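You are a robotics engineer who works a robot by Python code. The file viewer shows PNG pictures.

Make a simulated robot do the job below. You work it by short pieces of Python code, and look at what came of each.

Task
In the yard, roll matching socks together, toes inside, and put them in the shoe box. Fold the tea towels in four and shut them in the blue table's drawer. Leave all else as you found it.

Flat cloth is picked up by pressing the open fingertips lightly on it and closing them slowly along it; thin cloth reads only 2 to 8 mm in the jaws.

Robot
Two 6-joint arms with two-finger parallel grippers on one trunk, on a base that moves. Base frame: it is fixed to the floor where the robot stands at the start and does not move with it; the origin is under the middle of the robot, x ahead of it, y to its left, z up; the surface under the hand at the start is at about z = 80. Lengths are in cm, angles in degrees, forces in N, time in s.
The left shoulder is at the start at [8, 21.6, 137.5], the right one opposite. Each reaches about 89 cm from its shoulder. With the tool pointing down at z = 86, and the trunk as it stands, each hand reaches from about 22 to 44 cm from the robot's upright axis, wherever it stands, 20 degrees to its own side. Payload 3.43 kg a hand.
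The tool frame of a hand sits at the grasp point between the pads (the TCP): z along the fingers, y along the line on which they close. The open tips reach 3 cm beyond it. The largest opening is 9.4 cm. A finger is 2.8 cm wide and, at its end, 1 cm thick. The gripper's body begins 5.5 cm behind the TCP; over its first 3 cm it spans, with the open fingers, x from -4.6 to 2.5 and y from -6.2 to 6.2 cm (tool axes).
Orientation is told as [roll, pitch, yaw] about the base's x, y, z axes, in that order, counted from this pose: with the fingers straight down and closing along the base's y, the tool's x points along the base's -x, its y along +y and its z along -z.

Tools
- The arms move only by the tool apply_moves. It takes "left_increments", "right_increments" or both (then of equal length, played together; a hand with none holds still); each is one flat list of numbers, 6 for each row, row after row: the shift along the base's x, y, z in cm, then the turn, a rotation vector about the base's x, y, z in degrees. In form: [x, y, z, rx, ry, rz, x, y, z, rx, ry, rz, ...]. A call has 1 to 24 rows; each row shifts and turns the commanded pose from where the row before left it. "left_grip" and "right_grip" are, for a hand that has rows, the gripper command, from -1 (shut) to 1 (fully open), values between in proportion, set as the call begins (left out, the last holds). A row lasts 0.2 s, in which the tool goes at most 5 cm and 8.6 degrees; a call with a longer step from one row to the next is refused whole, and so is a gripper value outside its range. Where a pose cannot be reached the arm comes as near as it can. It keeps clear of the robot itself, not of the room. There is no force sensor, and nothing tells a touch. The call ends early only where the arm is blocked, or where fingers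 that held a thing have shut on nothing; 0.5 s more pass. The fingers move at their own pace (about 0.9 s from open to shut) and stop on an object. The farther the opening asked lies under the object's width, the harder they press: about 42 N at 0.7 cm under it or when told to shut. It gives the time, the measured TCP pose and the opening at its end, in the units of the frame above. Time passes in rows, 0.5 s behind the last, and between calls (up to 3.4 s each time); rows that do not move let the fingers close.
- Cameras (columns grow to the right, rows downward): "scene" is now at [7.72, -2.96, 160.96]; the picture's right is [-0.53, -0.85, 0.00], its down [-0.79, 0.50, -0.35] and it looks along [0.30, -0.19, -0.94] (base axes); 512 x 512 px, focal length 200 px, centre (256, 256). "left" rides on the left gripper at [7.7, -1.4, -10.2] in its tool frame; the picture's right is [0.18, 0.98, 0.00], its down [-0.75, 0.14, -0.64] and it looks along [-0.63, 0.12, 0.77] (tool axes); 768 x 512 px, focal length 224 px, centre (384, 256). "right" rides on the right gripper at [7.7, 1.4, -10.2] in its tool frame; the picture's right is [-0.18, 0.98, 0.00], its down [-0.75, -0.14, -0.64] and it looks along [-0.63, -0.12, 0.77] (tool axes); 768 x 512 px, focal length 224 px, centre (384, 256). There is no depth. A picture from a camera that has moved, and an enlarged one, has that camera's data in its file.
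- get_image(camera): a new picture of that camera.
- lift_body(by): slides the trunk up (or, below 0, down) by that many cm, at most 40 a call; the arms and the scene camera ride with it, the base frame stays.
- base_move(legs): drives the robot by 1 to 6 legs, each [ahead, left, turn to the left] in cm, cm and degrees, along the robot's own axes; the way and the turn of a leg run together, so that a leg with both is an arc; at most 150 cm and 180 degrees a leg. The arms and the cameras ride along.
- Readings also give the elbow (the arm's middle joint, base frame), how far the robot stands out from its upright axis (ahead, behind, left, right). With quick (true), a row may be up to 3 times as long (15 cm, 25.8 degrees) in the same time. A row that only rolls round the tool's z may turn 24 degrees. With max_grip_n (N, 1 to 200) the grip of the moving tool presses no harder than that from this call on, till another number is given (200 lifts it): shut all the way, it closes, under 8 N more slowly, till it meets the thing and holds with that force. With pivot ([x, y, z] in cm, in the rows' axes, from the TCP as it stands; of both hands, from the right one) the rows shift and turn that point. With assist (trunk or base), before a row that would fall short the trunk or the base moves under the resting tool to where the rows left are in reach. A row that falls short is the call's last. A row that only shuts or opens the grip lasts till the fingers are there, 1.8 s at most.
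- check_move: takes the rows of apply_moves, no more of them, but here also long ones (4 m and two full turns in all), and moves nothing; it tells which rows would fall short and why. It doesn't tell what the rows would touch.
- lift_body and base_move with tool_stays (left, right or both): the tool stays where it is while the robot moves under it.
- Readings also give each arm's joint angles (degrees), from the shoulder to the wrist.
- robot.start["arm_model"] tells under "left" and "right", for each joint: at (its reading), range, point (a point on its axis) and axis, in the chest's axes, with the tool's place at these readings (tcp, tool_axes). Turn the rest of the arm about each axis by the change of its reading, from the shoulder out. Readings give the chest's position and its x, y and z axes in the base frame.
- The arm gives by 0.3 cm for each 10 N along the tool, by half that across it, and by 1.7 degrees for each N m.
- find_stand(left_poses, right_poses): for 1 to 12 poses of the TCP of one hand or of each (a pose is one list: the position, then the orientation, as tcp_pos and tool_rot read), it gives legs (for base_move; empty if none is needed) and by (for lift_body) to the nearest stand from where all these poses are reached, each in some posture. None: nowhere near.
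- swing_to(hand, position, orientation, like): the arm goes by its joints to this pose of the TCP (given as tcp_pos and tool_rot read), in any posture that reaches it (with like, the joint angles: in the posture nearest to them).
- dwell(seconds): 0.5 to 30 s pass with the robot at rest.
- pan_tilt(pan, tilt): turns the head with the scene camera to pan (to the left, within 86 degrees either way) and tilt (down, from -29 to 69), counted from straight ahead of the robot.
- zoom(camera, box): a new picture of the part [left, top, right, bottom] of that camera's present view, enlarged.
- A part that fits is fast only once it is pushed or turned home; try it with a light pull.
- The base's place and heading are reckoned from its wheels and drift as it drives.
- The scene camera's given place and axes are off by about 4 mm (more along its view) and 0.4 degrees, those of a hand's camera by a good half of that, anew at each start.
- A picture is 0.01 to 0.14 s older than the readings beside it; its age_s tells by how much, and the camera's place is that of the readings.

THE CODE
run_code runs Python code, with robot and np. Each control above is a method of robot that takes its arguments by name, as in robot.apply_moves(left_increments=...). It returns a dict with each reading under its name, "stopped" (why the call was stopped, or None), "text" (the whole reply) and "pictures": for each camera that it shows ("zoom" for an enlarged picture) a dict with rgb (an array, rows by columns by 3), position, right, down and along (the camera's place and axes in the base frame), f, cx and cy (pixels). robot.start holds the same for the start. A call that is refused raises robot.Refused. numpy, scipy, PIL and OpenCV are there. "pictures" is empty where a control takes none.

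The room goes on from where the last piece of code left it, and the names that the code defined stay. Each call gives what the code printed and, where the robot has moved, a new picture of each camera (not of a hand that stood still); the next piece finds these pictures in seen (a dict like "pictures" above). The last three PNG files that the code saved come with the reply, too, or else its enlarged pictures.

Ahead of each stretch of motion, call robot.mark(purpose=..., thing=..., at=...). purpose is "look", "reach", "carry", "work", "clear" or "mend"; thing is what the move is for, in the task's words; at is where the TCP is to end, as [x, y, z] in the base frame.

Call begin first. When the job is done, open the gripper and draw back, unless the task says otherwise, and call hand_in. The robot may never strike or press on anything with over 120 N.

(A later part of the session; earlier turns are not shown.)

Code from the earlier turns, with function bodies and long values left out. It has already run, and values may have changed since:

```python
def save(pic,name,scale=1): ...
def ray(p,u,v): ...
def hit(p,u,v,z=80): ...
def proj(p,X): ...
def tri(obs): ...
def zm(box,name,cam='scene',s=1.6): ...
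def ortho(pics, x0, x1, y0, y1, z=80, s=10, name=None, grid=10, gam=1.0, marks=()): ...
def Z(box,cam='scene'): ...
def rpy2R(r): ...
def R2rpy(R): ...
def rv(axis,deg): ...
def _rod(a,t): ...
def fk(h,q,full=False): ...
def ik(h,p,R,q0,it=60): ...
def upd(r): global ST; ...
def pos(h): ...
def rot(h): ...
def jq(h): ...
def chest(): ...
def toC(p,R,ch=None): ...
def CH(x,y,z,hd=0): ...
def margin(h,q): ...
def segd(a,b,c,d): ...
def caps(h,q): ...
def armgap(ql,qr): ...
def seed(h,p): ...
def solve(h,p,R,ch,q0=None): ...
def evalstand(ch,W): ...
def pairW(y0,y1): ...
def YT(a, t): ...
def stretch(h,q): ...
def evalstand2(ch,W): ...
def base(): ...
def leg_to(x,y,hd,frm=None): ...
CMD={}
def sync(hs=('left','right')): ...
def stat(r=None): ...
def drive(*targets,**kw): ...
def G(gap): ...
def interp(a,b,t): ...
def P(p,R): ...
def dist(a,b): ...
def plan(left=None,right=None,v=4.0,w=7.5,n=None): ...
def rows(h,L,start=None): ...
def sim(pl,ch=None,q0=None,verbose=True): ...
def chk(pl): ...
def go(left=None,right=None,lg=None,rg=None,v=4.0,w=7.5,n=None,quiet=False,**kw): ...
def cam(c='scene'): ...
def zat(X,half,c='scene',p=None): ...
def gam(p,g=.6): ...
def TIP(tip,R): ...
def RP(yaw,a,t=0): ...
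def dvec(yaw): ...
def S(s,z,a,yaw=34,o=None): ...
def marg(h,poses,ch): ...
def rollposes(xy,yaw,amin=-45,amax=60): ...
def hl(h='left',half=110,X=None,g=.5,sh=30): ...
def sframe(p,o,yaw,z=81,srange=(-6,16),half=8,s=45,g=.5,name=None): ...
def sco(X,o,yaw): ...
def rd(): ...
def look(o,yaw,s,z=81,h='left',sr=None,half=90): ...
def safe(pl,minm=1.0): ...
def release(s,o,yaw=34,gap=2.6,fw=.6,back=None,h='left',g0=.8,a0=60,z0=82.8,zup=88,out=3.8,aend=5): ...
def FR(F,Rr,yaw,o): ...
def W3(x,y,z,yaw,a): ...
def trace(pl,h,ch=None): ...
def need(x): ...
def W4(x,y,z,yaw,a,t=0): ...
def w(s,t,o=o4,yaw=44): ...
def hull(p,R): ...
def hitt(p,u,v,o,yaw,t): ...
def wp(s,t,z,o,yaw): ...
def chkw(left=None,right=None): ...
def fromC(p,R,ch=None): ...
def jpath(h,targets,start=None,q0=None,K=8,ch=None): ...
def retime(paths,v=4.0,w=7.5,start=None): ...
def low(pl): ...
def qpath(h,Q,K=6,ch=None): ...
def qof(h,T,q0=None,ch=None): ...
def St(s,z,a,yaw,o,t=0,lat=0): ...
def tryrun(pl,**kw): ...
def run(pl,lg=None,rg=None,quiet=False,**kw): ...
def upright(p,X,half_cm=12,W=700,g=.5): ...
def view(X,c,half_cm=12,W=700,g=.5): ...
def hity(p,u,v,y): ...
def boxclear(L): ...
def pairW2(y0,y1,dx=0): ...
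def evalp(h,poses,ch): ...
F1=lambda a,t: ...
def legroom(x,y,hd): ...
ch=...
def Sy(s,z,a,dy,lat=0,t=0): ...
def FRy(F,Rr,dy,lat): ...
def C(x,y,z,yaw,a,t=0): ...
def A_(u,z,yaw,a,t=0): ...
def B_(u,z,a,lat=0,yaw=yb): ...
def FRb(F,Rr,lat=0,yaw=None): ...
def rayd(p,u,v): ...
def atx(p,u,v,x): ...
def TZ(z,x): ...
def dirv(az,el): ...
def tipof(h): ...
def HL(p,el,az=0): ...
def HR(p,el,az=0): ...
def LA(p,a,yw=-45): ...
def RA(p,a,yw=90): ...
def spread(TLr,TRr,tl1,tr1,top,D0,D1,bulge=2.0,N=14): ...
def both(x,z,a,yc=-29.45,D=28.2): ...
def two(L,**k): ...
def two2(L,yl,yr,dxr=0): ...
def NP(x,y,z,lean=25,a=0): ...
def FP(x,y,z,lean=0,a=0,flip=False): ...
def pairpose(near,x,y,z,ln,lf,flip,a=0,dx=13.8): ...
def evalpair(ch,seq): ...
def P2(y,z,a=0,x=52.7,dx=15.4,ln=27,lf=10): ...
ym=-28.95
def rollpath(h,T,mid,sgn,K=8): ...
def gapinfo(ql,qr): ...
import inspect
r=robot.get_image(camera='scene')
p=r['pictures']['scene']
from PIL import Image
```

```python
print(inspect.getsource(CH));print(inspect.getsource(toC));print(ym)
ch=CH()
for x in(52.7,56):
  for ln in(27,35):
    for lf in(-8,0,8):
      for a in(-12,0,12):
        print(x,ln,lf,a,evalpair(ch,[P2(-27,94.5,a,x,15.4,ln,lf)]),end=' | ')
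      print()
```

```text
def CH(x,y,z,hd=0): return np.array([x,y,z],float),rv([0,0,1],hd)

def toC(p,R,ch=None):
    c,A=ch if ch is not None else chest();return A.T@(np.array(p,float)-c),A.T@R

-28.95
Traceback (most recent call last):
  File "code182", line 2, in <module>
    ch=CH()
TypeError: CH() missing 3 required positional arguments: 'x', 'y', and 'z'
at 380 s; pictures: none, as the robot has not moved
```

```python
ch=chest();print(ch[0])
for x in(52.7,56):
  for ln in(27,35):
    for lf in(-8,0,8):
      for a in(-12,0,12):
        print(x,ln,lf,a,evalpair(ch,[P2(-27,94.5,a,x,15.4,ln,lf)]),end=' | ')
      print()
print('left near')
for ln in(27,35):
  for lf in (0,10):
    for flip in (True,False):
      print(ln,lf,flip,[evalpair(ch,[pairpose('left',52.7,y,z,ln,lf,flip,0,15.4)]) for y,z in((ym,80.15),(-27,94.5),(-38,87),(-45,81.3))])
```

```text
[ 14.45 -30.08 139.52]
52.7 27 -8 -12 (-2.1, 6, -56) | 52.7 27 -8 0 (-1.8, 6, -51) | 52.7 27 -8 12 (-1.7, 3, -46) | 
52.7 27 0 -12 (-1.5, 4, -56) | 52.7 27 0 0 (-1.0, 1, -51) | 52.7 27 0 12 None | 
52.7 27 8 -12 None | 52.7 27 8 0 None | 52.7 27 8 12 None | 
52.7 35 -8 -12 (-1.0, 9, -60) | 52.7 35 -8 0 (-0.8, 6, -56) | 52.7 35 -8 12 (-0.8, 3, -51) | 
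52.7 35 0 -12 (-0.6, 4, -60) | 52.7 35 0 0 (-0.2, 1, -56) | 52.7 35 0 12 None | 
52.7 35 8 -12 None | 52.7 35 8 0 None | 52.7 35 8 12 None | 
56 27 -8 -12 (-2.5, 8, -52) | 56 27 -8 0 (-2.1, 8, -47) | 56 27 -8 12 (-1.8, 6, -42) | 
56 27 0 -12 (-2.0, 7, -52) | 56 27 0 0 (-1.3, 4, -47) | 56 27 0 12 (-0.7, 2, -42) | 
56 27 8 -12 (-1.6, 3, -52) | 56 27 8 0 (-0.5, 0, -47) | 56 27 8 12 None | 
56 35 -8 -12 (-1.5, 12, -55) | 56 35 -8 0 (-1.1, 8, -51) | 56 35 -8 12 (-0.8, 6, -46) | 
56 35 0 -12 (-1.0, 7, -55) | 56 35 0 0 (-0.5, 4, -51) | 56 35 0 12 (0.0, 2, -46) | 
56 35 8 -12 (-1.7, 3, -55) | 56 35 8 0 (-0.5, 0, -51) | 56 35 8 12 None | 
left near
27 0 True [(3.1, 18, -46), (1.5, 3, -43), (-2.5, 9, -56), (-4.8, 0, -62)]
27 0 False [(3.1, 27, -46), (1.5, 3, -43), (-2.5, 12, -56), (-4.8, 21, -62)]
27 10 True [(5.5, 16, -46), None, (-2.5, 6, -56), (-4.2, 0, -62)]
27 10 False [(5.5, 25, -46), None, (-2.5, 6, -56), (-4.2, 15, -62)]
35 0 True [(5.1, 18, -51), (2.5, 3, -48), (-1.8, 9, -60), (-3.9, 0, -65)]
35 0 False [(5.1, 27, -51), (2.5, 3, -48), (-1.8, 12, -60), (-3.9, 21, -65)]
35 10 True [(7.1, 16, -51), None, (-2.1, 6, -60), (-2.9, 0, -65)]
35 10 False [(7.1, 25, -51), None, (-2.1, 6, -60), (-2.9, 15, -65)]
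at 380 s; pictures: none, as the robot has not moved
```

```python
def P2(y,z,a=0,x=52.2,dx=16.6,ln=27,lf=5): return pairpose('right',x,y,z,ln,lf,True,a,dx)
for bx,by,hd,cz in((14.45,-30.08,0,139.5),(14.45,-30.08,0,143),(14.45,-28,-10,139.5),(14.45,-26,-15,141),(13,-26,-20,142),(14.45,-30,-12,142)):
    ch=CH(bx,by,cz,hd)
    print(bx,by,hd,cz,'leg',legroom(bx,by,hd))
    for ln,lf in((27,5),(30,-3),(20,0)):
        print('   ',ln,lf,[evalpair(ch,[P2(y,z,0,52.2,16.6,ln,lf)]) for y,z in((ym,80.15),(-28,94.5),(-38,87),(-46.5,81.3))])
```

```text
14.45 -30.08 0 139.5 leg 13.9
    27 5 [(3.7, 15, -50), None, (5.9, 18, -36), None]
    30 -3 [(2.7, 16, -52), (-0.3, 3, -53), (5.2, 21, -37), (11.1, 10, -40)]
    20 0 [(1.2, 16, -46), (-0.9, 2, -47), (3.5, 20, -32), None]
14.45 -30.08 0 143 leg 13.9
    27 5 [(6.0, 15, -50), (0.7, 5, -51), (6.9, 23, -36), None]
    30 -3 [(4.3, 17, -52), (0.2, 9, -53), (6.0, 25, -37), None]
    20 0 [(2.6, 16, -46), (-0.6, 7, -47), (4.0, 24, -32), None]
14.45 -28 -10 139.5 leg 15.7
    27 5 [(3.6, 17, -53), None, (6.4, 14, -39), (12.0, 10, -31)]
    30 -3 [(3.1, 19, -55), (-0.2, 1, -56), (5.6, 17, -40), (10.3, 33, -33)]
    20 0 [(1.6, 18, -50), None, (4.1, 16, -36), (8.1, 33, -32)]
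14.45 -26 -15 141 leg 17.5
    27 5 [(4.8, 19, -54), None, (7.3, 16, -39), None]
    30 -3 [(4.2, 21, -55), (0.8, 2, -56), (6.5, 19, -40), (11.1, 37, -30)]
    20 0 [(2.4, 20, -51), (0.4, 0, -52), (4.8, 18, -37), (8.8, 30, -29)]
13 -26 -20 142 leg 18.9
    27 5 [(4.6, 17, -55), None, (7.0, 16, -41), (12.0, 14, -25)]
    30 -3 [(3.9, 19, -56), (0.9, 3, -58), (6.2, 20, -42), (10.9, 36, -25)]
    20 0 [(2.1, 19, -53), (-0.0, 1, -54), (4.5, 19, -39), (8.6, 33, -25)]
14.45 -30 -12 142 leg 13.9
    27 5 [(3.4, 15, -57), None, (5.9, 16, -44), (12.0, 23, -27)]
    30 -3 [(2.8, 16, -58), (-0.3, 3, -59), (5.3, 20, -45), (10.1, 34, -29)]
    20 0 [(1.2, 16, -54), (-1.0, 2, -55), (3.6, 18, -41), (7.9, 33, -29)]
at 380 s; pictures: none, as the robot has not moved
```

```python
def qpair(ch,Tl,Tr):
    qs=[]
    for h,T in(('left',Tl),('right',Tr)):
        for j6 in(0,150,-150):
            q,e=ik(h,*toC(*T,ch),np.array([-20,10,100,0,-100,j6],float),40)
            if e<.1: break
        qs.append(q)
    return qs,e
ch=chest()
for y,z,a in((ym,80.15,0),(-28,94.5,0),(-28,94.5,12),(-32,94.5,0),(-32,94.5,15),(-38,87,0)):
    (ql,qr),e=qpair(ch,*P2(y,z,a,52.2,16.6,30,-3));print(y,z,a,ql.round(),qr.round(),gapinfo(ql,qr))
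for h,q in(('left',ql),('right',qr)):
    for c in caps(h,q): print(h,fromC(c[0],np.eye(3))[0].round(1),fromC(c[1],np.eye(3))[0].round(1),c[2])
```

```text
-28.95 80.15 0 [ -24.   23.   66.   -1.  -87. -156.] [-52. -10. 103. -24. -75.  54.] [(2.7, 1, 2), (2.9, 1, 1)]
-28 94.5 0 [ -23.   25.   89.   -1. -112. -157.] [-53.  -5. 125. -24. -99.  45.] [(-0.3, 1, 2), (0.3, 1, 3)]
-28 94.5 12 [ -28.   28.   83.  -13. -114. -157.] [-47. -11. 129. -14. -89.  47.] [(-0.3, 1, 3), (0.0, 1, 2)]
-32 94.5 0 [ -27.   28.   85.   -1. -110. -153.] [-47. -10. 130. -22. -97.  40.] [(1.5, 1, 2), (1.7, 1, 3)]
-32 94.5 15 [ -33.   33.   75.  -15. -113. -153.] [-39. -17. 134.  -8. -85.  41.] [(1.2, 1, 3), (1.9, 1, 2)]
-38 87 0 [ -33.   31.   66.   -2.  -94. -147.] [-37. -20. 124. -18. -79.  37.] [(5.2, 1, 2), (5.5, 1, 1)]
left [ 22.4  -8.5 139.5] [ 40.8 -20.5 110.5] 6
left [ 40.8 -20.5 110.5] [ 67.6 -38.  110.5] 4.8
left [ 67.6 -38.  110.5] [ 68.3 -38.   97.1] 5
left [ 68.3 -34.   97.1] [ 68.3 -42.   97.1] 3.5
left [ 75.8 -38.  101.5] [ 70.9 -38.  105.2] 2.5
left [ 68.4 -38.   95.1] [ 68.7 -38.   88.1] 2
right [ 22.4 -51.6 139.5] [ 15.1 -57.2 104.3] 6
right [ 15.1 -57.2 104.3] [ 40.4 -38.  108.1] 4.8
right [ 40.4 -38.  108.1] [ 47.2 -38.   96.4] 5
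right [ 47.2 -42.   96.4] [ 47.2 -34.   96.4] 3.5
right [ 38.5 -38.   96. ] [ 40.6 -38.  101.8] 2.5
right [ 48.2 -38.   94.6] [ 51.7 -38.   88.6] 2
at 380 s; pictures: none, as the robot has not moved
```

```python
def P3(y,z,an=0,af=0,x=52.2,dx=16.6,ln=32,lf=-5):
    return FP(x+dx,y,z,lf,af,True),NP(x,y,z,ln,an)
seq=[(ym,83.5),(ym,80.15),(ym,85,6,-3),(-28.5,90,12,-6),(-27.5,94.8,16,-8,52.2,16.6,32,-7),(-30.5,93.8,16,-4,52,16.6,32,-7),(-35,90.5,14,0,51.5,16.6,32,-7),(-39.5,86,12,5,50.8,16.6,32,-8),(-43.3,81.8,10,9,50,16.6,32,-10),(-46,81.8,3,3,50,16.6,32,-10)]
for s in seq:
    Tl,Tr=P3(*s);H=hull(*Tr);H=H[H[:,2]<91]
    print(s,evalpair(ch,[(Tl,Tr)]),'boxgap',(H[:,1].min()+55).round(1) if len(H) else None,'lowhull',hull(*Tr)[:,2].min().round(1))
print([ (y,legroom(14.3,y,0),legroom(10,y,0)) for y in(-11,-5,0,7)])
```

```text
(-28.95, 83.5) (1.9, 17, -53) boxgap 19.8 lowhull 89.5
(-28.95, 80.15) (2.9, 17, -53) boxgap 19.8 lowhull 86.2
(-28.95, 85, 6, -3) (3.9, 16, -50) boxgap 19.3 lowhull 90.6
(-28.5, 90, 12, -6) (3.9, 14, -48) boxgap None lowhull 95.2
(-27.5, 94.8, 16, -8, 52.2, 16.6, 32, -7) (2.1, 7, -47) boxgap None lowhull 99.5
(-30.5, 93.8, 16, -4, 52, 16.6, 32, -7) (2.9, 9, -42) boxgap None lowhull 98.5
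(-35, 90.5, 14, 0, 51.5, 16.6, 32, -7) (5.1, 14, -35) boxgap None lowhull 95.5
(-39.5, 86, 12, 5, 50.8, 16.6, 32, -8) (7.3, 21, -38) boxgap None lowhull 91.2
(-43.3, 81.8, 10, 9, 50, 16.6, 32, -10) (8.5, 27, -44) boxgap 3.9 lowhull 87.2
(-46, 81.8, 3, 3, 50, 16.6, 32, -10) (8.7, 26, -44) boxgap 2.4 lowhull 87.7
[(-11, np.float64(5.5), np.float64(8.1)), (-5, np.float64(1.2), np.float64(4.7)), (0, np.float64(0.0), np.float64(2.5)), (7, np.float64(0.0), np.float64(1.3))]
at 380 s; pictures: none, as the robot has not moved
```

```python
Tl,Tr=P3(ym,83.3,0,0,52.2,16.6,32,-4)
ml=interp(CMD['left'],Tl,.5);mr=interp(CMD['right'],Tr,.5)
Ll,ql=jpath('left',[Tl],K=12);Lr,qr=jpath('right',[Tr],K=12)
print(ql,qr)
pl=retime({'left':Ll,'right':Lr},v=4,w=8.4);sim(pl);print(low(pl));chk(pl);print(boxclear(pl['right']))
```

```text
[array([ -24.54334261,   22.352391  ,   73.20869795,   -1.66280931,
        -91.94381925, -155.54785293])] [array([-52.65391725, -11.24425122, 109.12929645, -25.45042637,
       -78.33941139,  53.50815688])]
sim rows 12 {'left': 'err 0.0 margin 15 step 6 q [ -25   22   73   -2  -92 -156]', 'right': 'err 0.0 margin 16 step 11 q [-53 -11 109 -25 -78  54]'} armgap 1.1
{'left': (np.float64(91.6), np.float64(83.4)), 'right': (np.float64(87.8), np.float64(81.9))}
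check: every row is in reach
-32.3
at 380 s; pictures: scene
```

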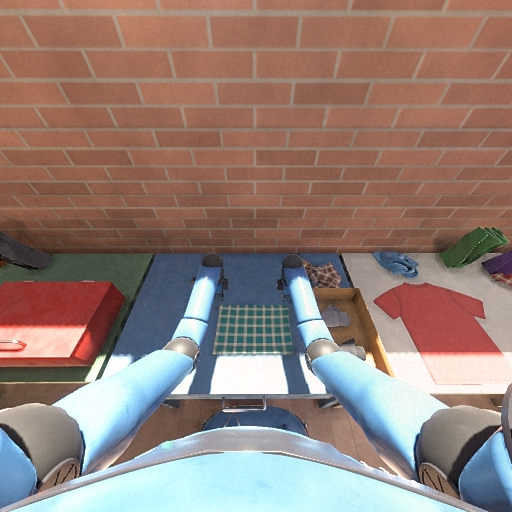

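```python
def boxgap(L,zr=90.3):
    m=99
    for T in L:
        H=np.vstack([hull(*T),T[0]+np.array([[a,b,c] for a in(-1.4,1.4) for b in(-5,5) for c in(-4,0,3)])@T[1].T]);H=H[H[:,2]<zr]
        if len(H): m=min(m,np.hypot(np.maximum(0,np.maximum(40.2-H[:,0],H[:,0]-75)),np.maximum(0,np.maximum(-76-H[:,1],H[:,1]+55))).min())
    return round(float(m),1)
vr=TIP([59,-38.5,87],YT(42,18));vl=TIP([70.5,-22.5,86],YT(-138,2))
Ll,ql=jpath('left',[vl,Tl],K=8);Lr,qr=jpath('right',[vr,Tr],K=8)
pl=retime({'left':Ll,'right':Lr},v=4,w=8.4);sim(pl);print(low(pl),boxgap(pl['right']));r=chk(pl)
w,g,Q=sim(pl,verbose=False)
if g>1.5 and 'every row' in r['text']:
    robot.mark(purpose='reach',thing='green tea towel, middle line for the second fold',at=[float(v) for v in Tr[0]])
    run(pl,lg=5,rg=5)
```

```text
sim rows 12 {'left': 'err 0.0 margin 15 step 6 q [ -25   22   73   -2  -92 -156]', 'right': 'err 0.0 margin 16 step 14 q [-53 -11 109 -25 -78  54]'} armgap 2.1
{'left': (np.float64(91.6), np.float64(83.4)), 'right': (np.float64(89.3), np.float64(84.0))} 10.0
check: every row is in reach
t=383.7 base [14.35, -30.02, 0.3] chestz 139.5
 l [68.28, -29.0, 86.59] [-0.1, 3.9, 179.9] gap 4.99 q [-25, 22, 74, -2, -93, -155]
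 r [50.29, -28.91, 86.79] [-0.1, -31.9, 0.1] gap 4.99 q [-53, -11, 110, -26, -79, 54]
at 384 s; pictures: scene, right, left
```

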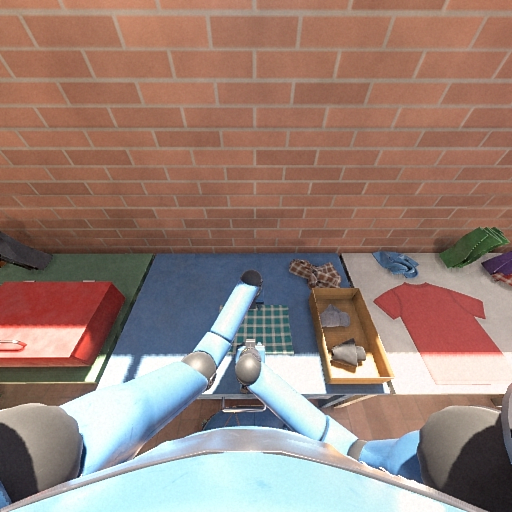

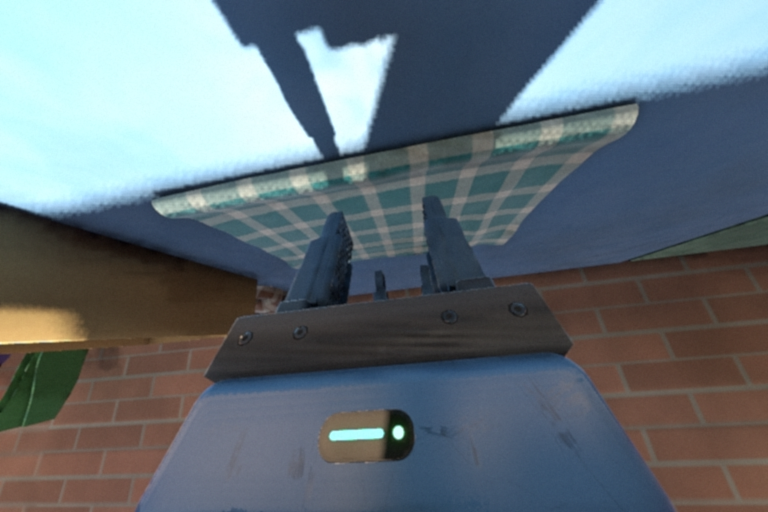

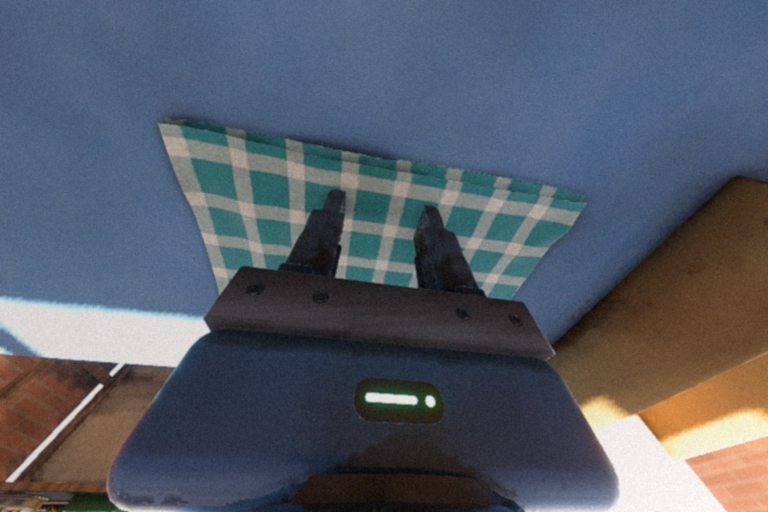

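```python
pL=seen['left'];pR=seen['right']
print('far',hit(pL,159,122,80.3),hit(pL,586,201,80.3))
print('near',hit(pR,153,203,80.6),hit(pR,638,108,80.6))
ortho(pL,58,76,-48,-10,80.3,28,'a.png',2,.7)
z=Z([230,110,540,260],'left');save(gam(z,.7),'b.png')
```

```text
far [ 71.23663996 -13.82526038  80.3       ] [ 71.40934515 -44.99513519  80.3       ]
near [ 50.34852114 -46.00495287  80.6       ] [ 50.21796691 -13.52928603  80.6       ]
at 384 s; pictures: a.png, b.png
```

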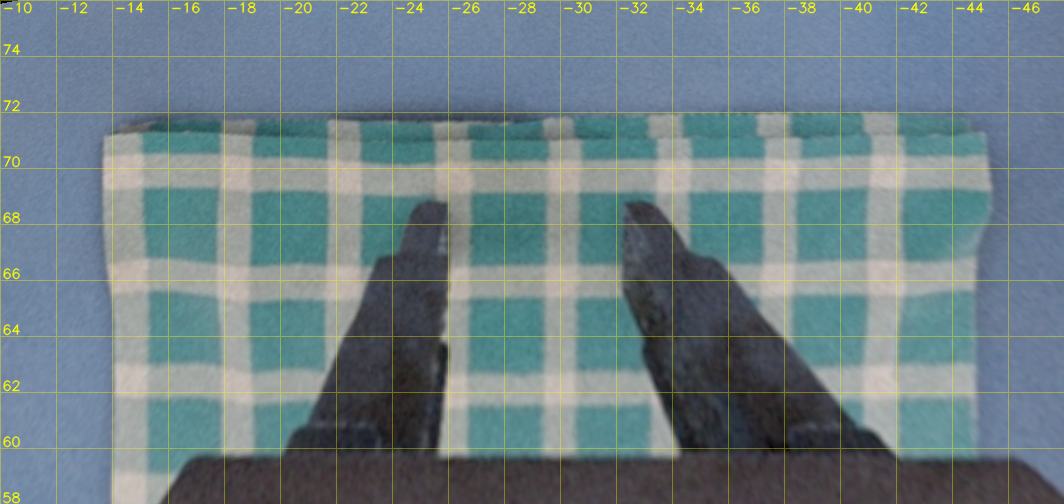

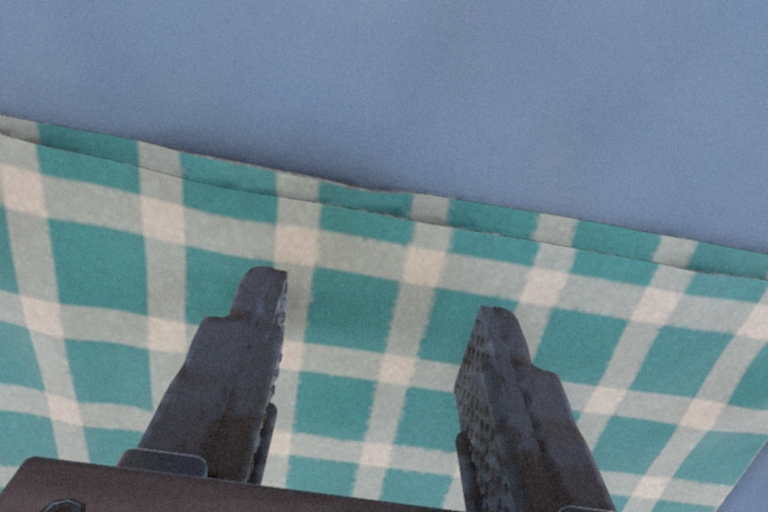

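```python
Tl=FP(68.6,-29.4,80.15,-4,0,True);Tr=NP(52.4,-29.7,80.15,32,0)
robot.mark(purpose='reach',thing='green tea towel, pinch on the middle line',at=[float(v) for v in Tr[0]])
go(left=[Tl],right=[Tr],v=1.6,quiet=True)
for g in(3.4,1.8,0):
    go(left=[Tl],right=[Tr],lg=g,rg=g,quiet=g>0)
```

```text
t=392.9 base [14.35, -30.02, 0.3] chestz 139.5
 l [68.21, -29.46, 83.38] [-0.1, 4.2, 179.9] gap 0.26 q [-25, 22, 68, -2, -86, -155]
 r [50.58, -29.65, 83.59] [-0.1, -31.9, 0.1] gap 0.0 q [-52, -12, 104, -26, -73, 55]
at 393 s; pictures: scene, right, left
```

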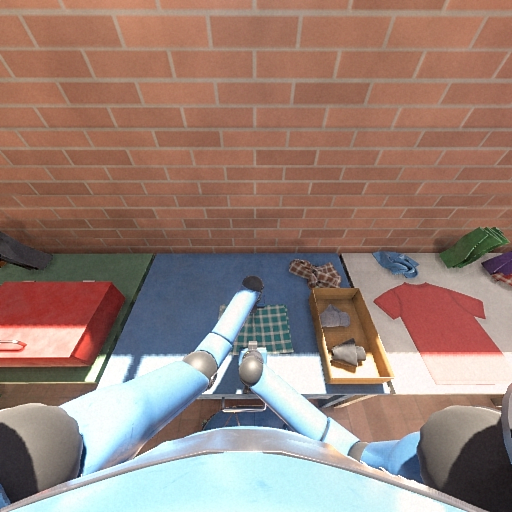

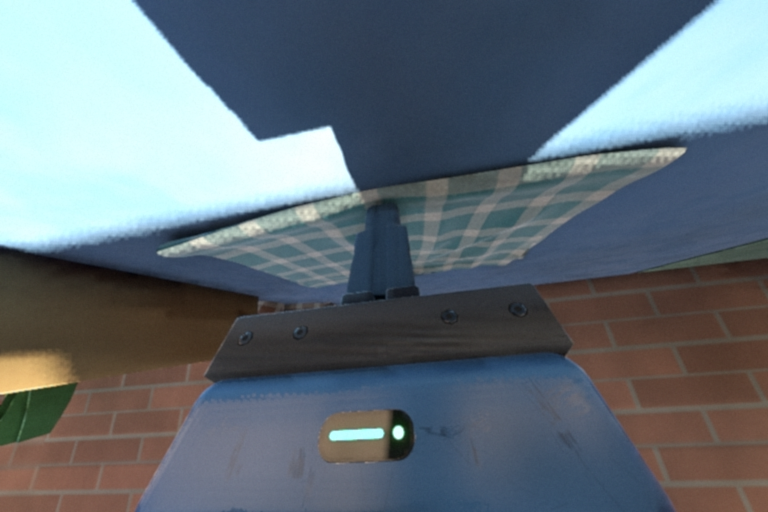

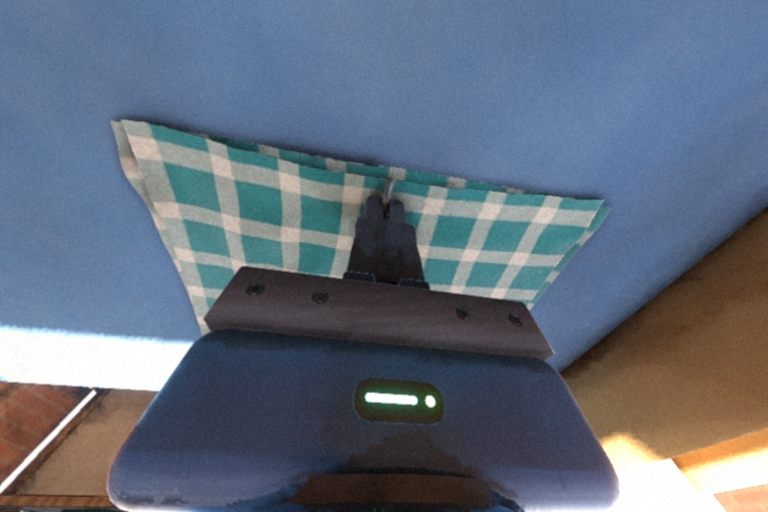

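```python
z=Z([300,130,480,250],'left');save(gam(z,.6),'a.png')
z=Z([290,150,470,270],'right');save(gam(z,.6),'b.png')
ortho(cam('left'),58,76,-48,-10,80.3,28,'c.png',2,.7)
print(CMD['left'][0],CMD['right'][0],pos('left'),pos('right'))
```

```text
[ 68.39073058 -29.4         83.24035121] [ 50.81024221 -29.7         83.43603126] [ 68.21 -29.46  83.38] [ 50.58 -29.65  83.59]
at 393 s; pictures: a.png, b.png, c.png
```

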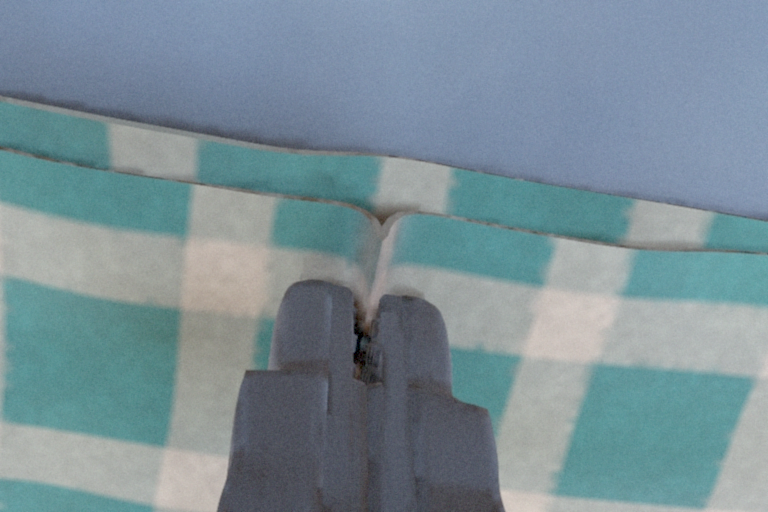

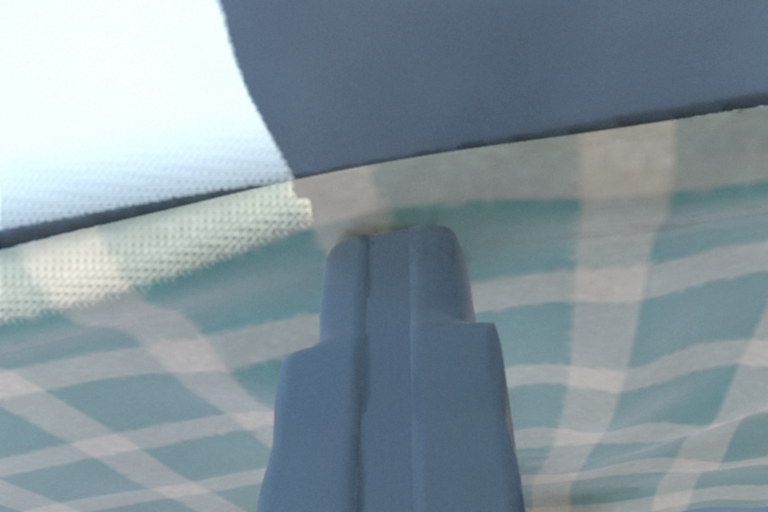

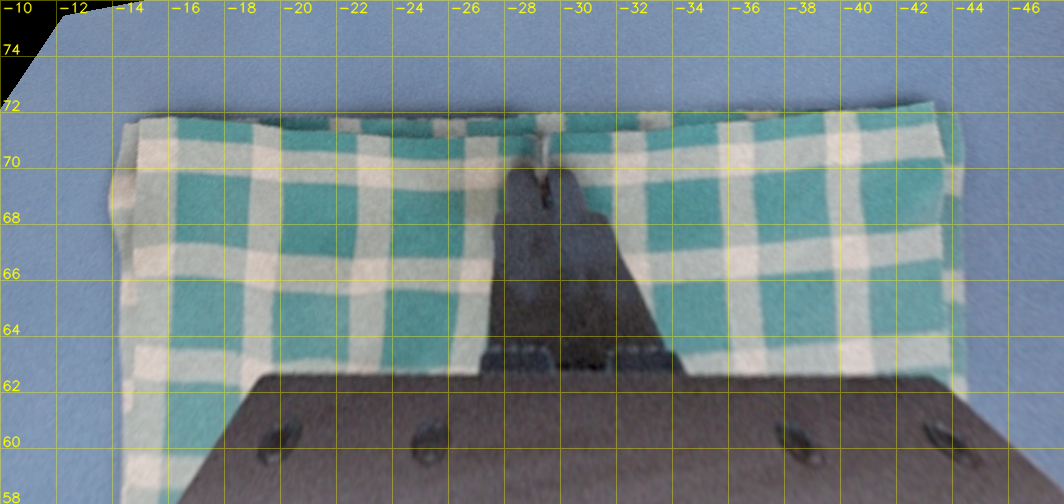

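```python
robot.mark(purpose='mend',thing='green tea towel, pinch both layers anew',at=[52,-29.7,83.1])
go(left=[Tl],right=[NP(52.6,-29.7,80.7,32,0)],lg=5.2,rg=5.2,quiet=True)
go(left=[Tl],right=[NP(53.6,-29.7,80.7,30,0)],quiet=False)
ortho(cam('left'),58,76,-48,-10,80.3,28,'c.png',2,.7)
z=Z([280,130,500,270],'left');save(gam(z,.6),'a.png')
```

```text
t=394.6 base [14.35, -30.02, 0.3] chestz 139.5
 l [68.2, -29.45, 83.36] [0.0, 4.1, 179.9] gap 5.17 q [-25, 22, 68, -2, -87, -155]
 r [51.93, -29.65, 84.17] [-0.1, -30.0, 0.1] gap 5.15 q [-49, -10, 105, -23, -75, 51]
at 395 s; pictures: scene, right, left, c.png, a.png
```

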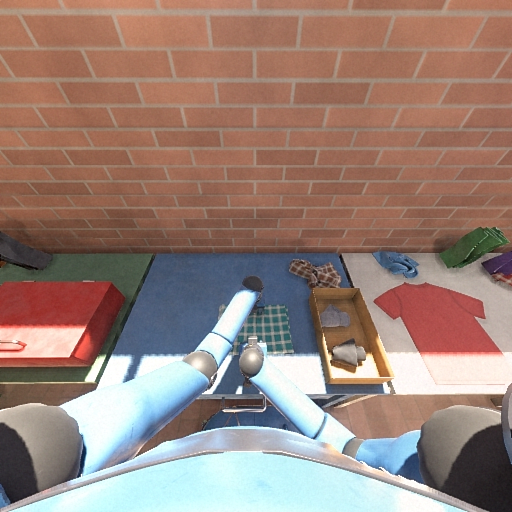

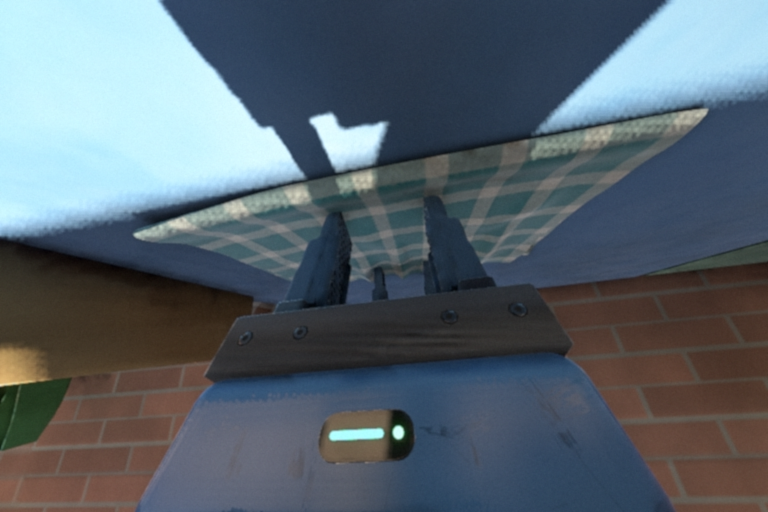

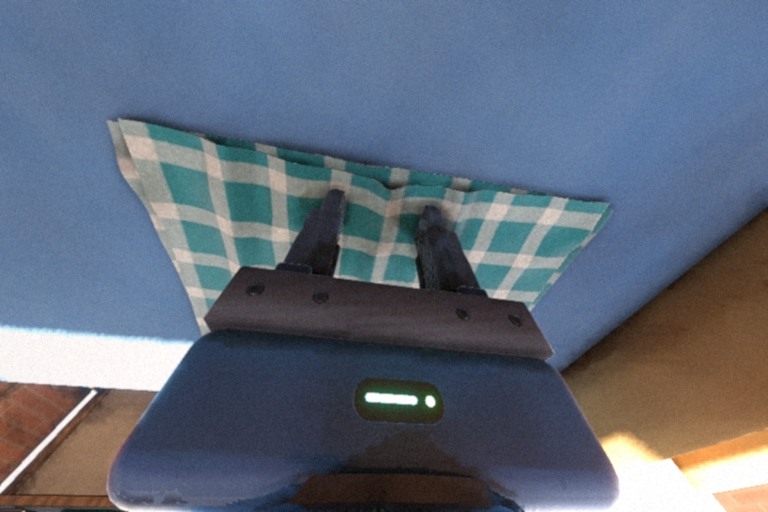

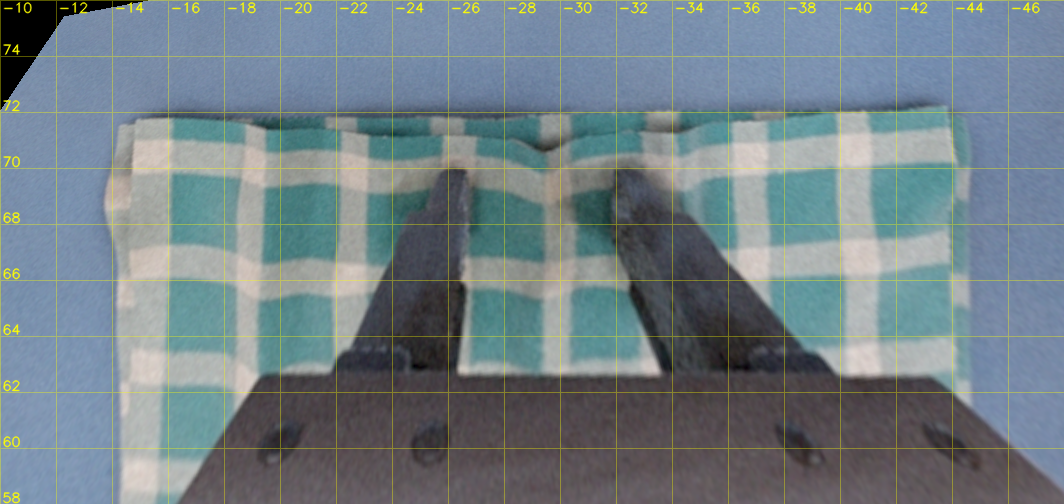

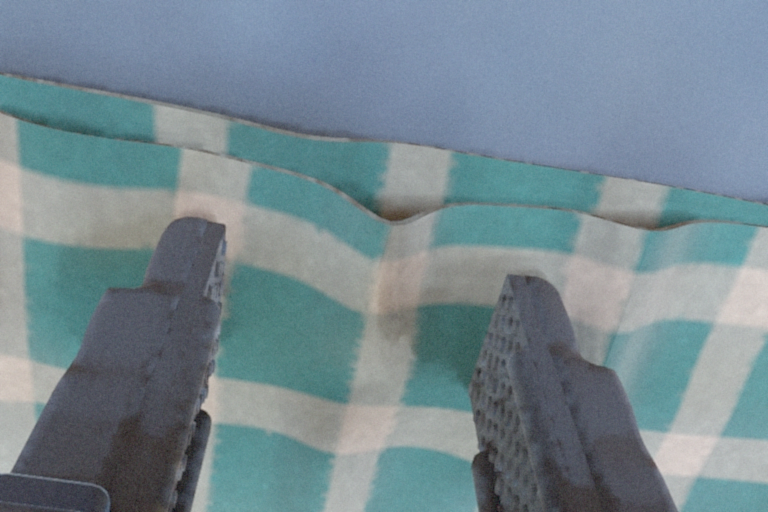

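```python
Tl=FP(68.6,-29.4,79.75,-4,0,True);Tr=NP(53.6,-29.7,79.65,30,0)
go(left=[Tl],right=[Tr],quiet=True)
print('offs',(pos('left')-Tl[0]).round(2),(pos('right')-Tr[0]).round(2))
go(left=[Tl],right=[Tr],lg=3.2,rg=3.2)
print('offs',(pos('left')-Tl[0]).round(2),(pos('right')-Tr[0]).round(2))
z=Z([280,130,500,270],'left');save(gam(z,.6),'a.png')
z=Z([280,130,500,270],'right');save(gam(z,.6),'b.png')
```

```text
offs [-0.21 -0.07  0.48] [-0.31  0.06  0.51]
t=396.5 base [14.35, -30.02, 0.3] chestz 139.5
 l [68.21, -29.45, 83.32] [0.1, 4.3, 179.9] gap 3.19 q [-25, 22, 68, -2, -86, -155]
 r [51.77, -29.59, 83.46] [0.1, -30.4, 0.2] gap 3.19 q [-49, -10, 103, -23, -73, 52]
offs [-0.18 -0.05  0.48] [-0.33  0.11  0.51]
at 397 s; pictures: scene, right, left, a.png, b.png
```

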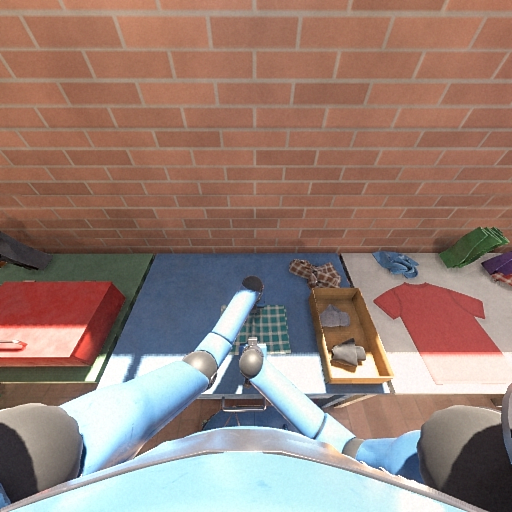

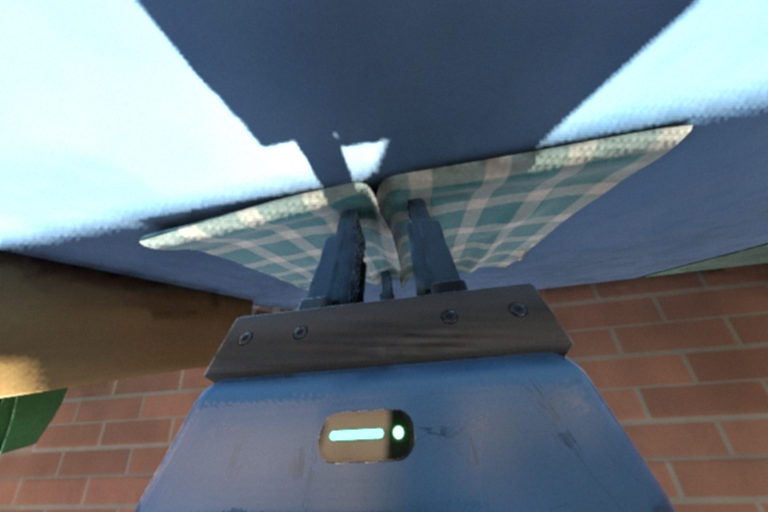

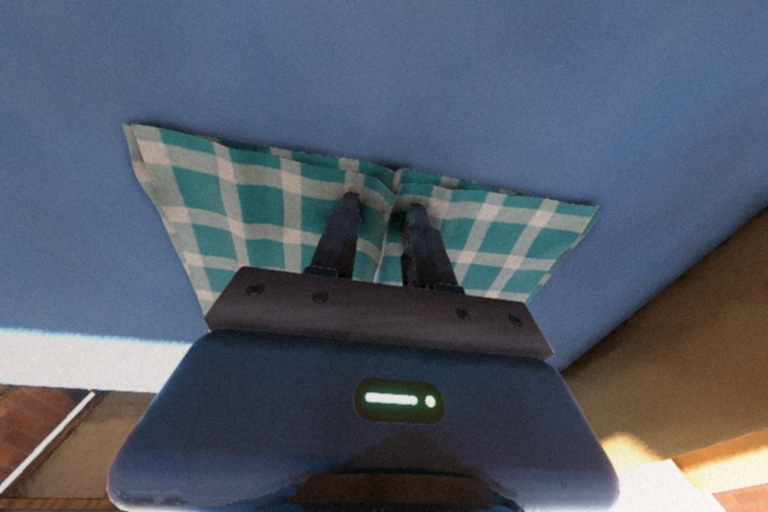

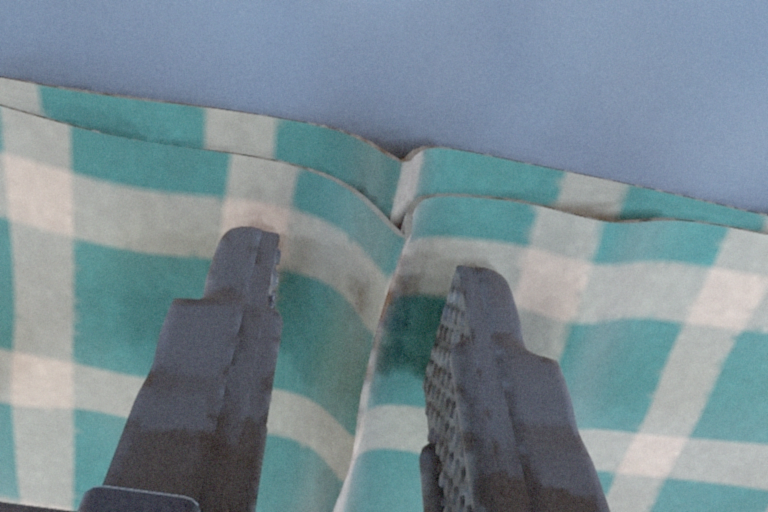

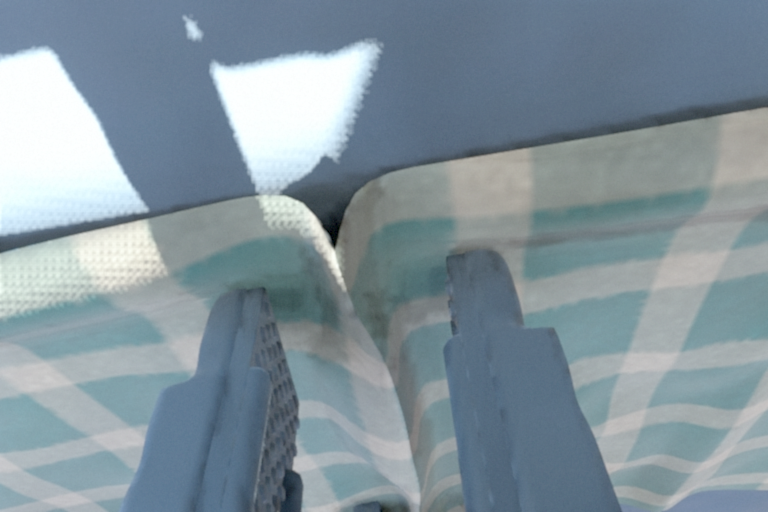

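```python
go(left=[Tl],right=[Tr],lg=1.5,rg=1.5,quiet=True)
Tl=FP(68.6,-29.4,80.05,-4,0,True);Tr=NP(53.6,-29.7,79.95,30,0)
go(left=[Tl],right=[Tr],lg=0,rg=0,n=[2])
z=Z([280,130,500,270],'left');save(gam(z,.6),'a.png')
z=Z([280,130,500,270],'right');save(gam(z,.6),'b.png')
ch=chest()
def P3(y,z,an=0,af=0,x=53.6,dx=15.0,ln=32,lf=-5):
    return FP(x+dx,y,z,lf,af,True),NP(x,y,z,ln,an)
seq=[(-29.5,85,7,-4),(-29,90,14,-7,53.6,15,33,-4),(-28,94.8,19,-9,53.6,15,34,-5),(-31,93.8,17,-4,53,15,34,-6),(-35.5,90.5,14,0,52,15,33,-7),(-39.7,86,12,5,51,15,32,-8),(-43.3,81.8,10,9,50,15,32,-10),(-46,81.8,3,3,50,15,32,-10)]
for s in seq:
    a,b=P3(*s);print(s,evalpair(ch,[(a,b)]),boxgap([a,b]))
```

```text
t=399.2 base [14.35, -30.02, 0.3] chestz 139.5
 l [68.14, -29.42, 83.55] [0.4, 4.2, 179.9] gap 0.44 q [-25, 22, 68, -1, -87, -155]
 r [51.81, -29.66, 83.5] [0.0, -30.0, 0.0] gap 0.4 q [-49, -10, 103, -23, -74, 52]
(-29.5, 85, 7, -4) (4.0, 16, -46) 19.9
(-29, 90, 14, -7, 53.6, 15, 33, -4) (4.3, 13, -44) 21.0
(-28, 94.8, 19, -9, 53.6, 15, 34, -5) (2.8, 6, -44) 99.0
(-31, 93.8, 17, -4, 53, 15, 34, -6) (3.1, 8, -41) 99.0
(-35.5, 90.5, 14, 0, 52, 15, 33, -7) (5.0, 14, -34) 14.8
(-39.7, 86, 12, 5, 51, 15, 32, -8) (6.5, 21, -39) 9.7
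(-43.3, 81.8, 10, 9, 50, 15, 32, -10) (7.4, 27, -45) 4.1
(-46, 81.8, 3, 3, 50, 15, 32, -10) (7.6, 26, -45) 2.4
at 399 s; pictures: scene, right, left, a.png, b.png
```

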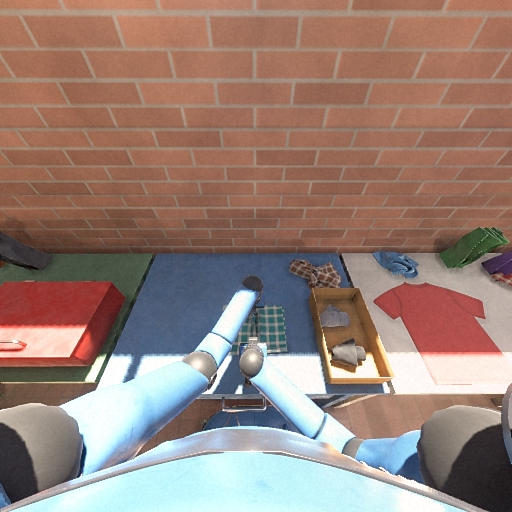

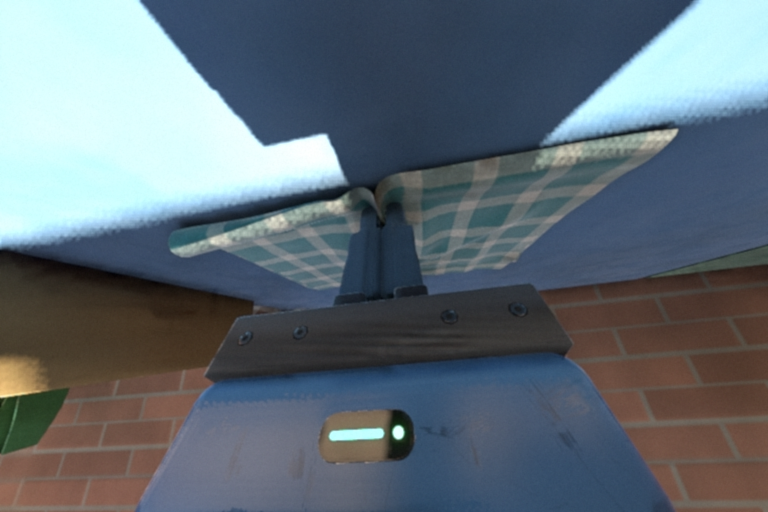

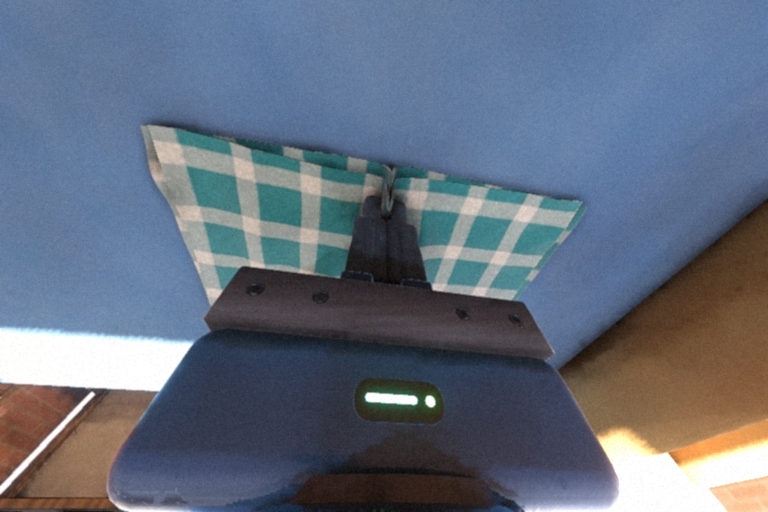

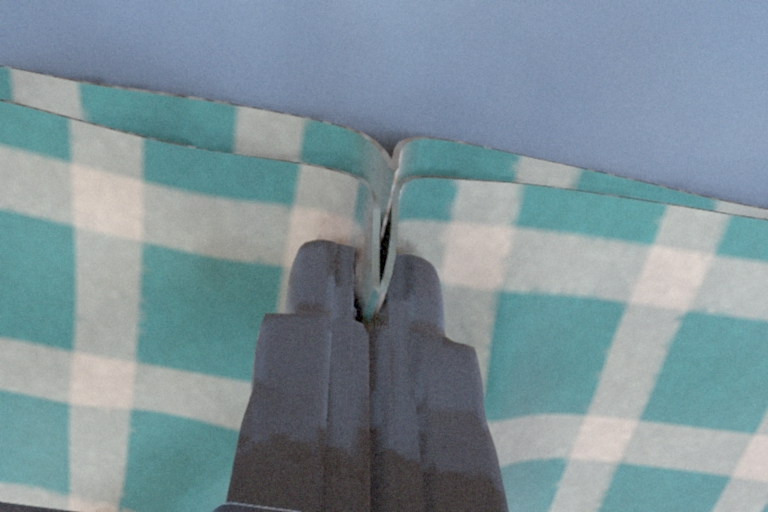

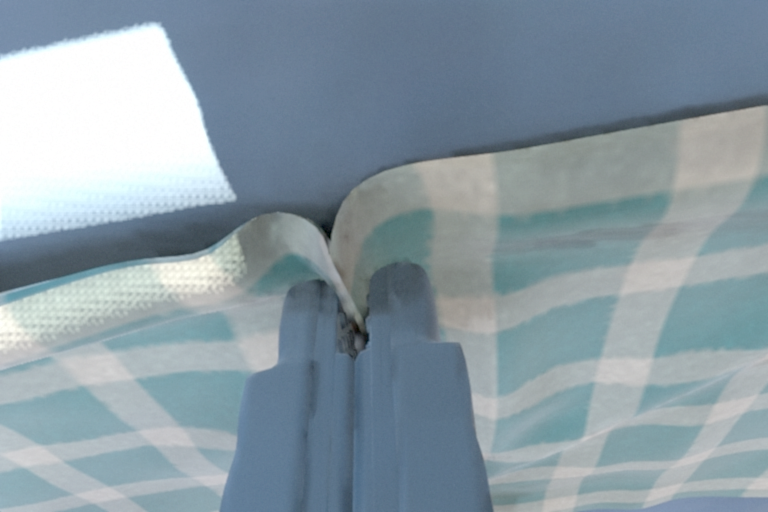

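```python
W=[P3(*s) for s in seq[:3]]
pl=safe(plan([w[0] for w in W],[w[1] for w in W],v=2.5,w=5))
robot.mark(purpose='work',thing='green tea towel, second fold',at=[float(v) for v in W[-1][1][0]])
run(pl)
save(gam(zat([60,-28,87],55),.7),'a.png',1.6)
```

```text
t=401.4 base [14.34, -30.02, 0.3] chestz 139.5
 l [68.11, -27.53, 98.02] [9.0, 5.1, -179.2] gap 0.33 q [-20, 21, 96, 7, -109, -157]
 r [51.67, -28.77, 98.18] [22.2, -32.2, -12.1] gap 0.4 q [-44, -14, 130, -12, -80, 48]
at 403 s; pictures: scene, right, left, a.png
```

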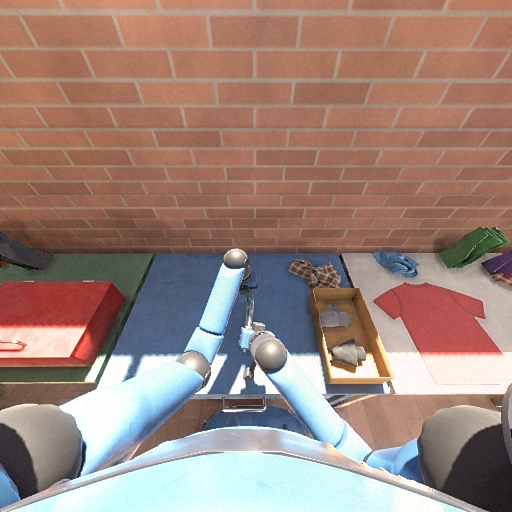

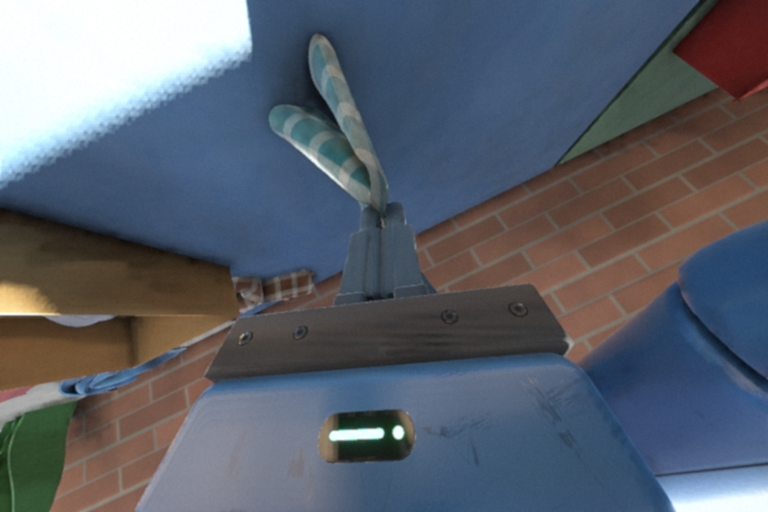

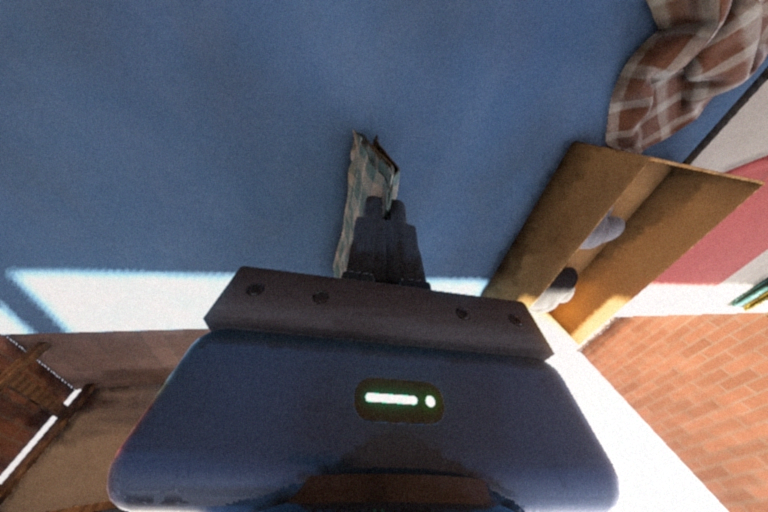

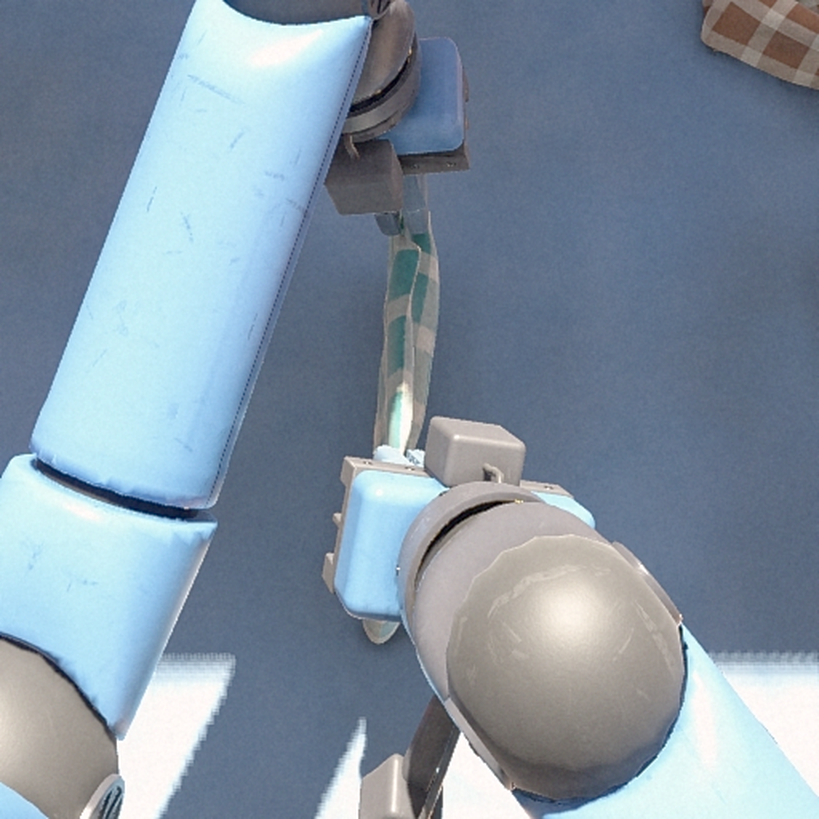

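```python
z=Z([200,15,500,225],'right');save(gam(z,.6),'a.png',1.3)
print(hit(seen['right'],319,35,80.7),hit(seen['right'],272,115,80.7))
z=Z([290,115,450,225],'left');save(gam(z,.6),'b.png',1.3)
print(hit(seen['left'],354,131,80.7),hit(seen['left'],376,137,80.7))
```

```text
[ 50.74000109 -26.24791514  80.7       ] [ 54.37064786 -32.84906848  80.7       ]
[ 71.67249741 -26.5627433   80.7       ] [ 71.48451905 -29.03215001  80.7       ]
at 404 s; pictures: a.png, b.png
```

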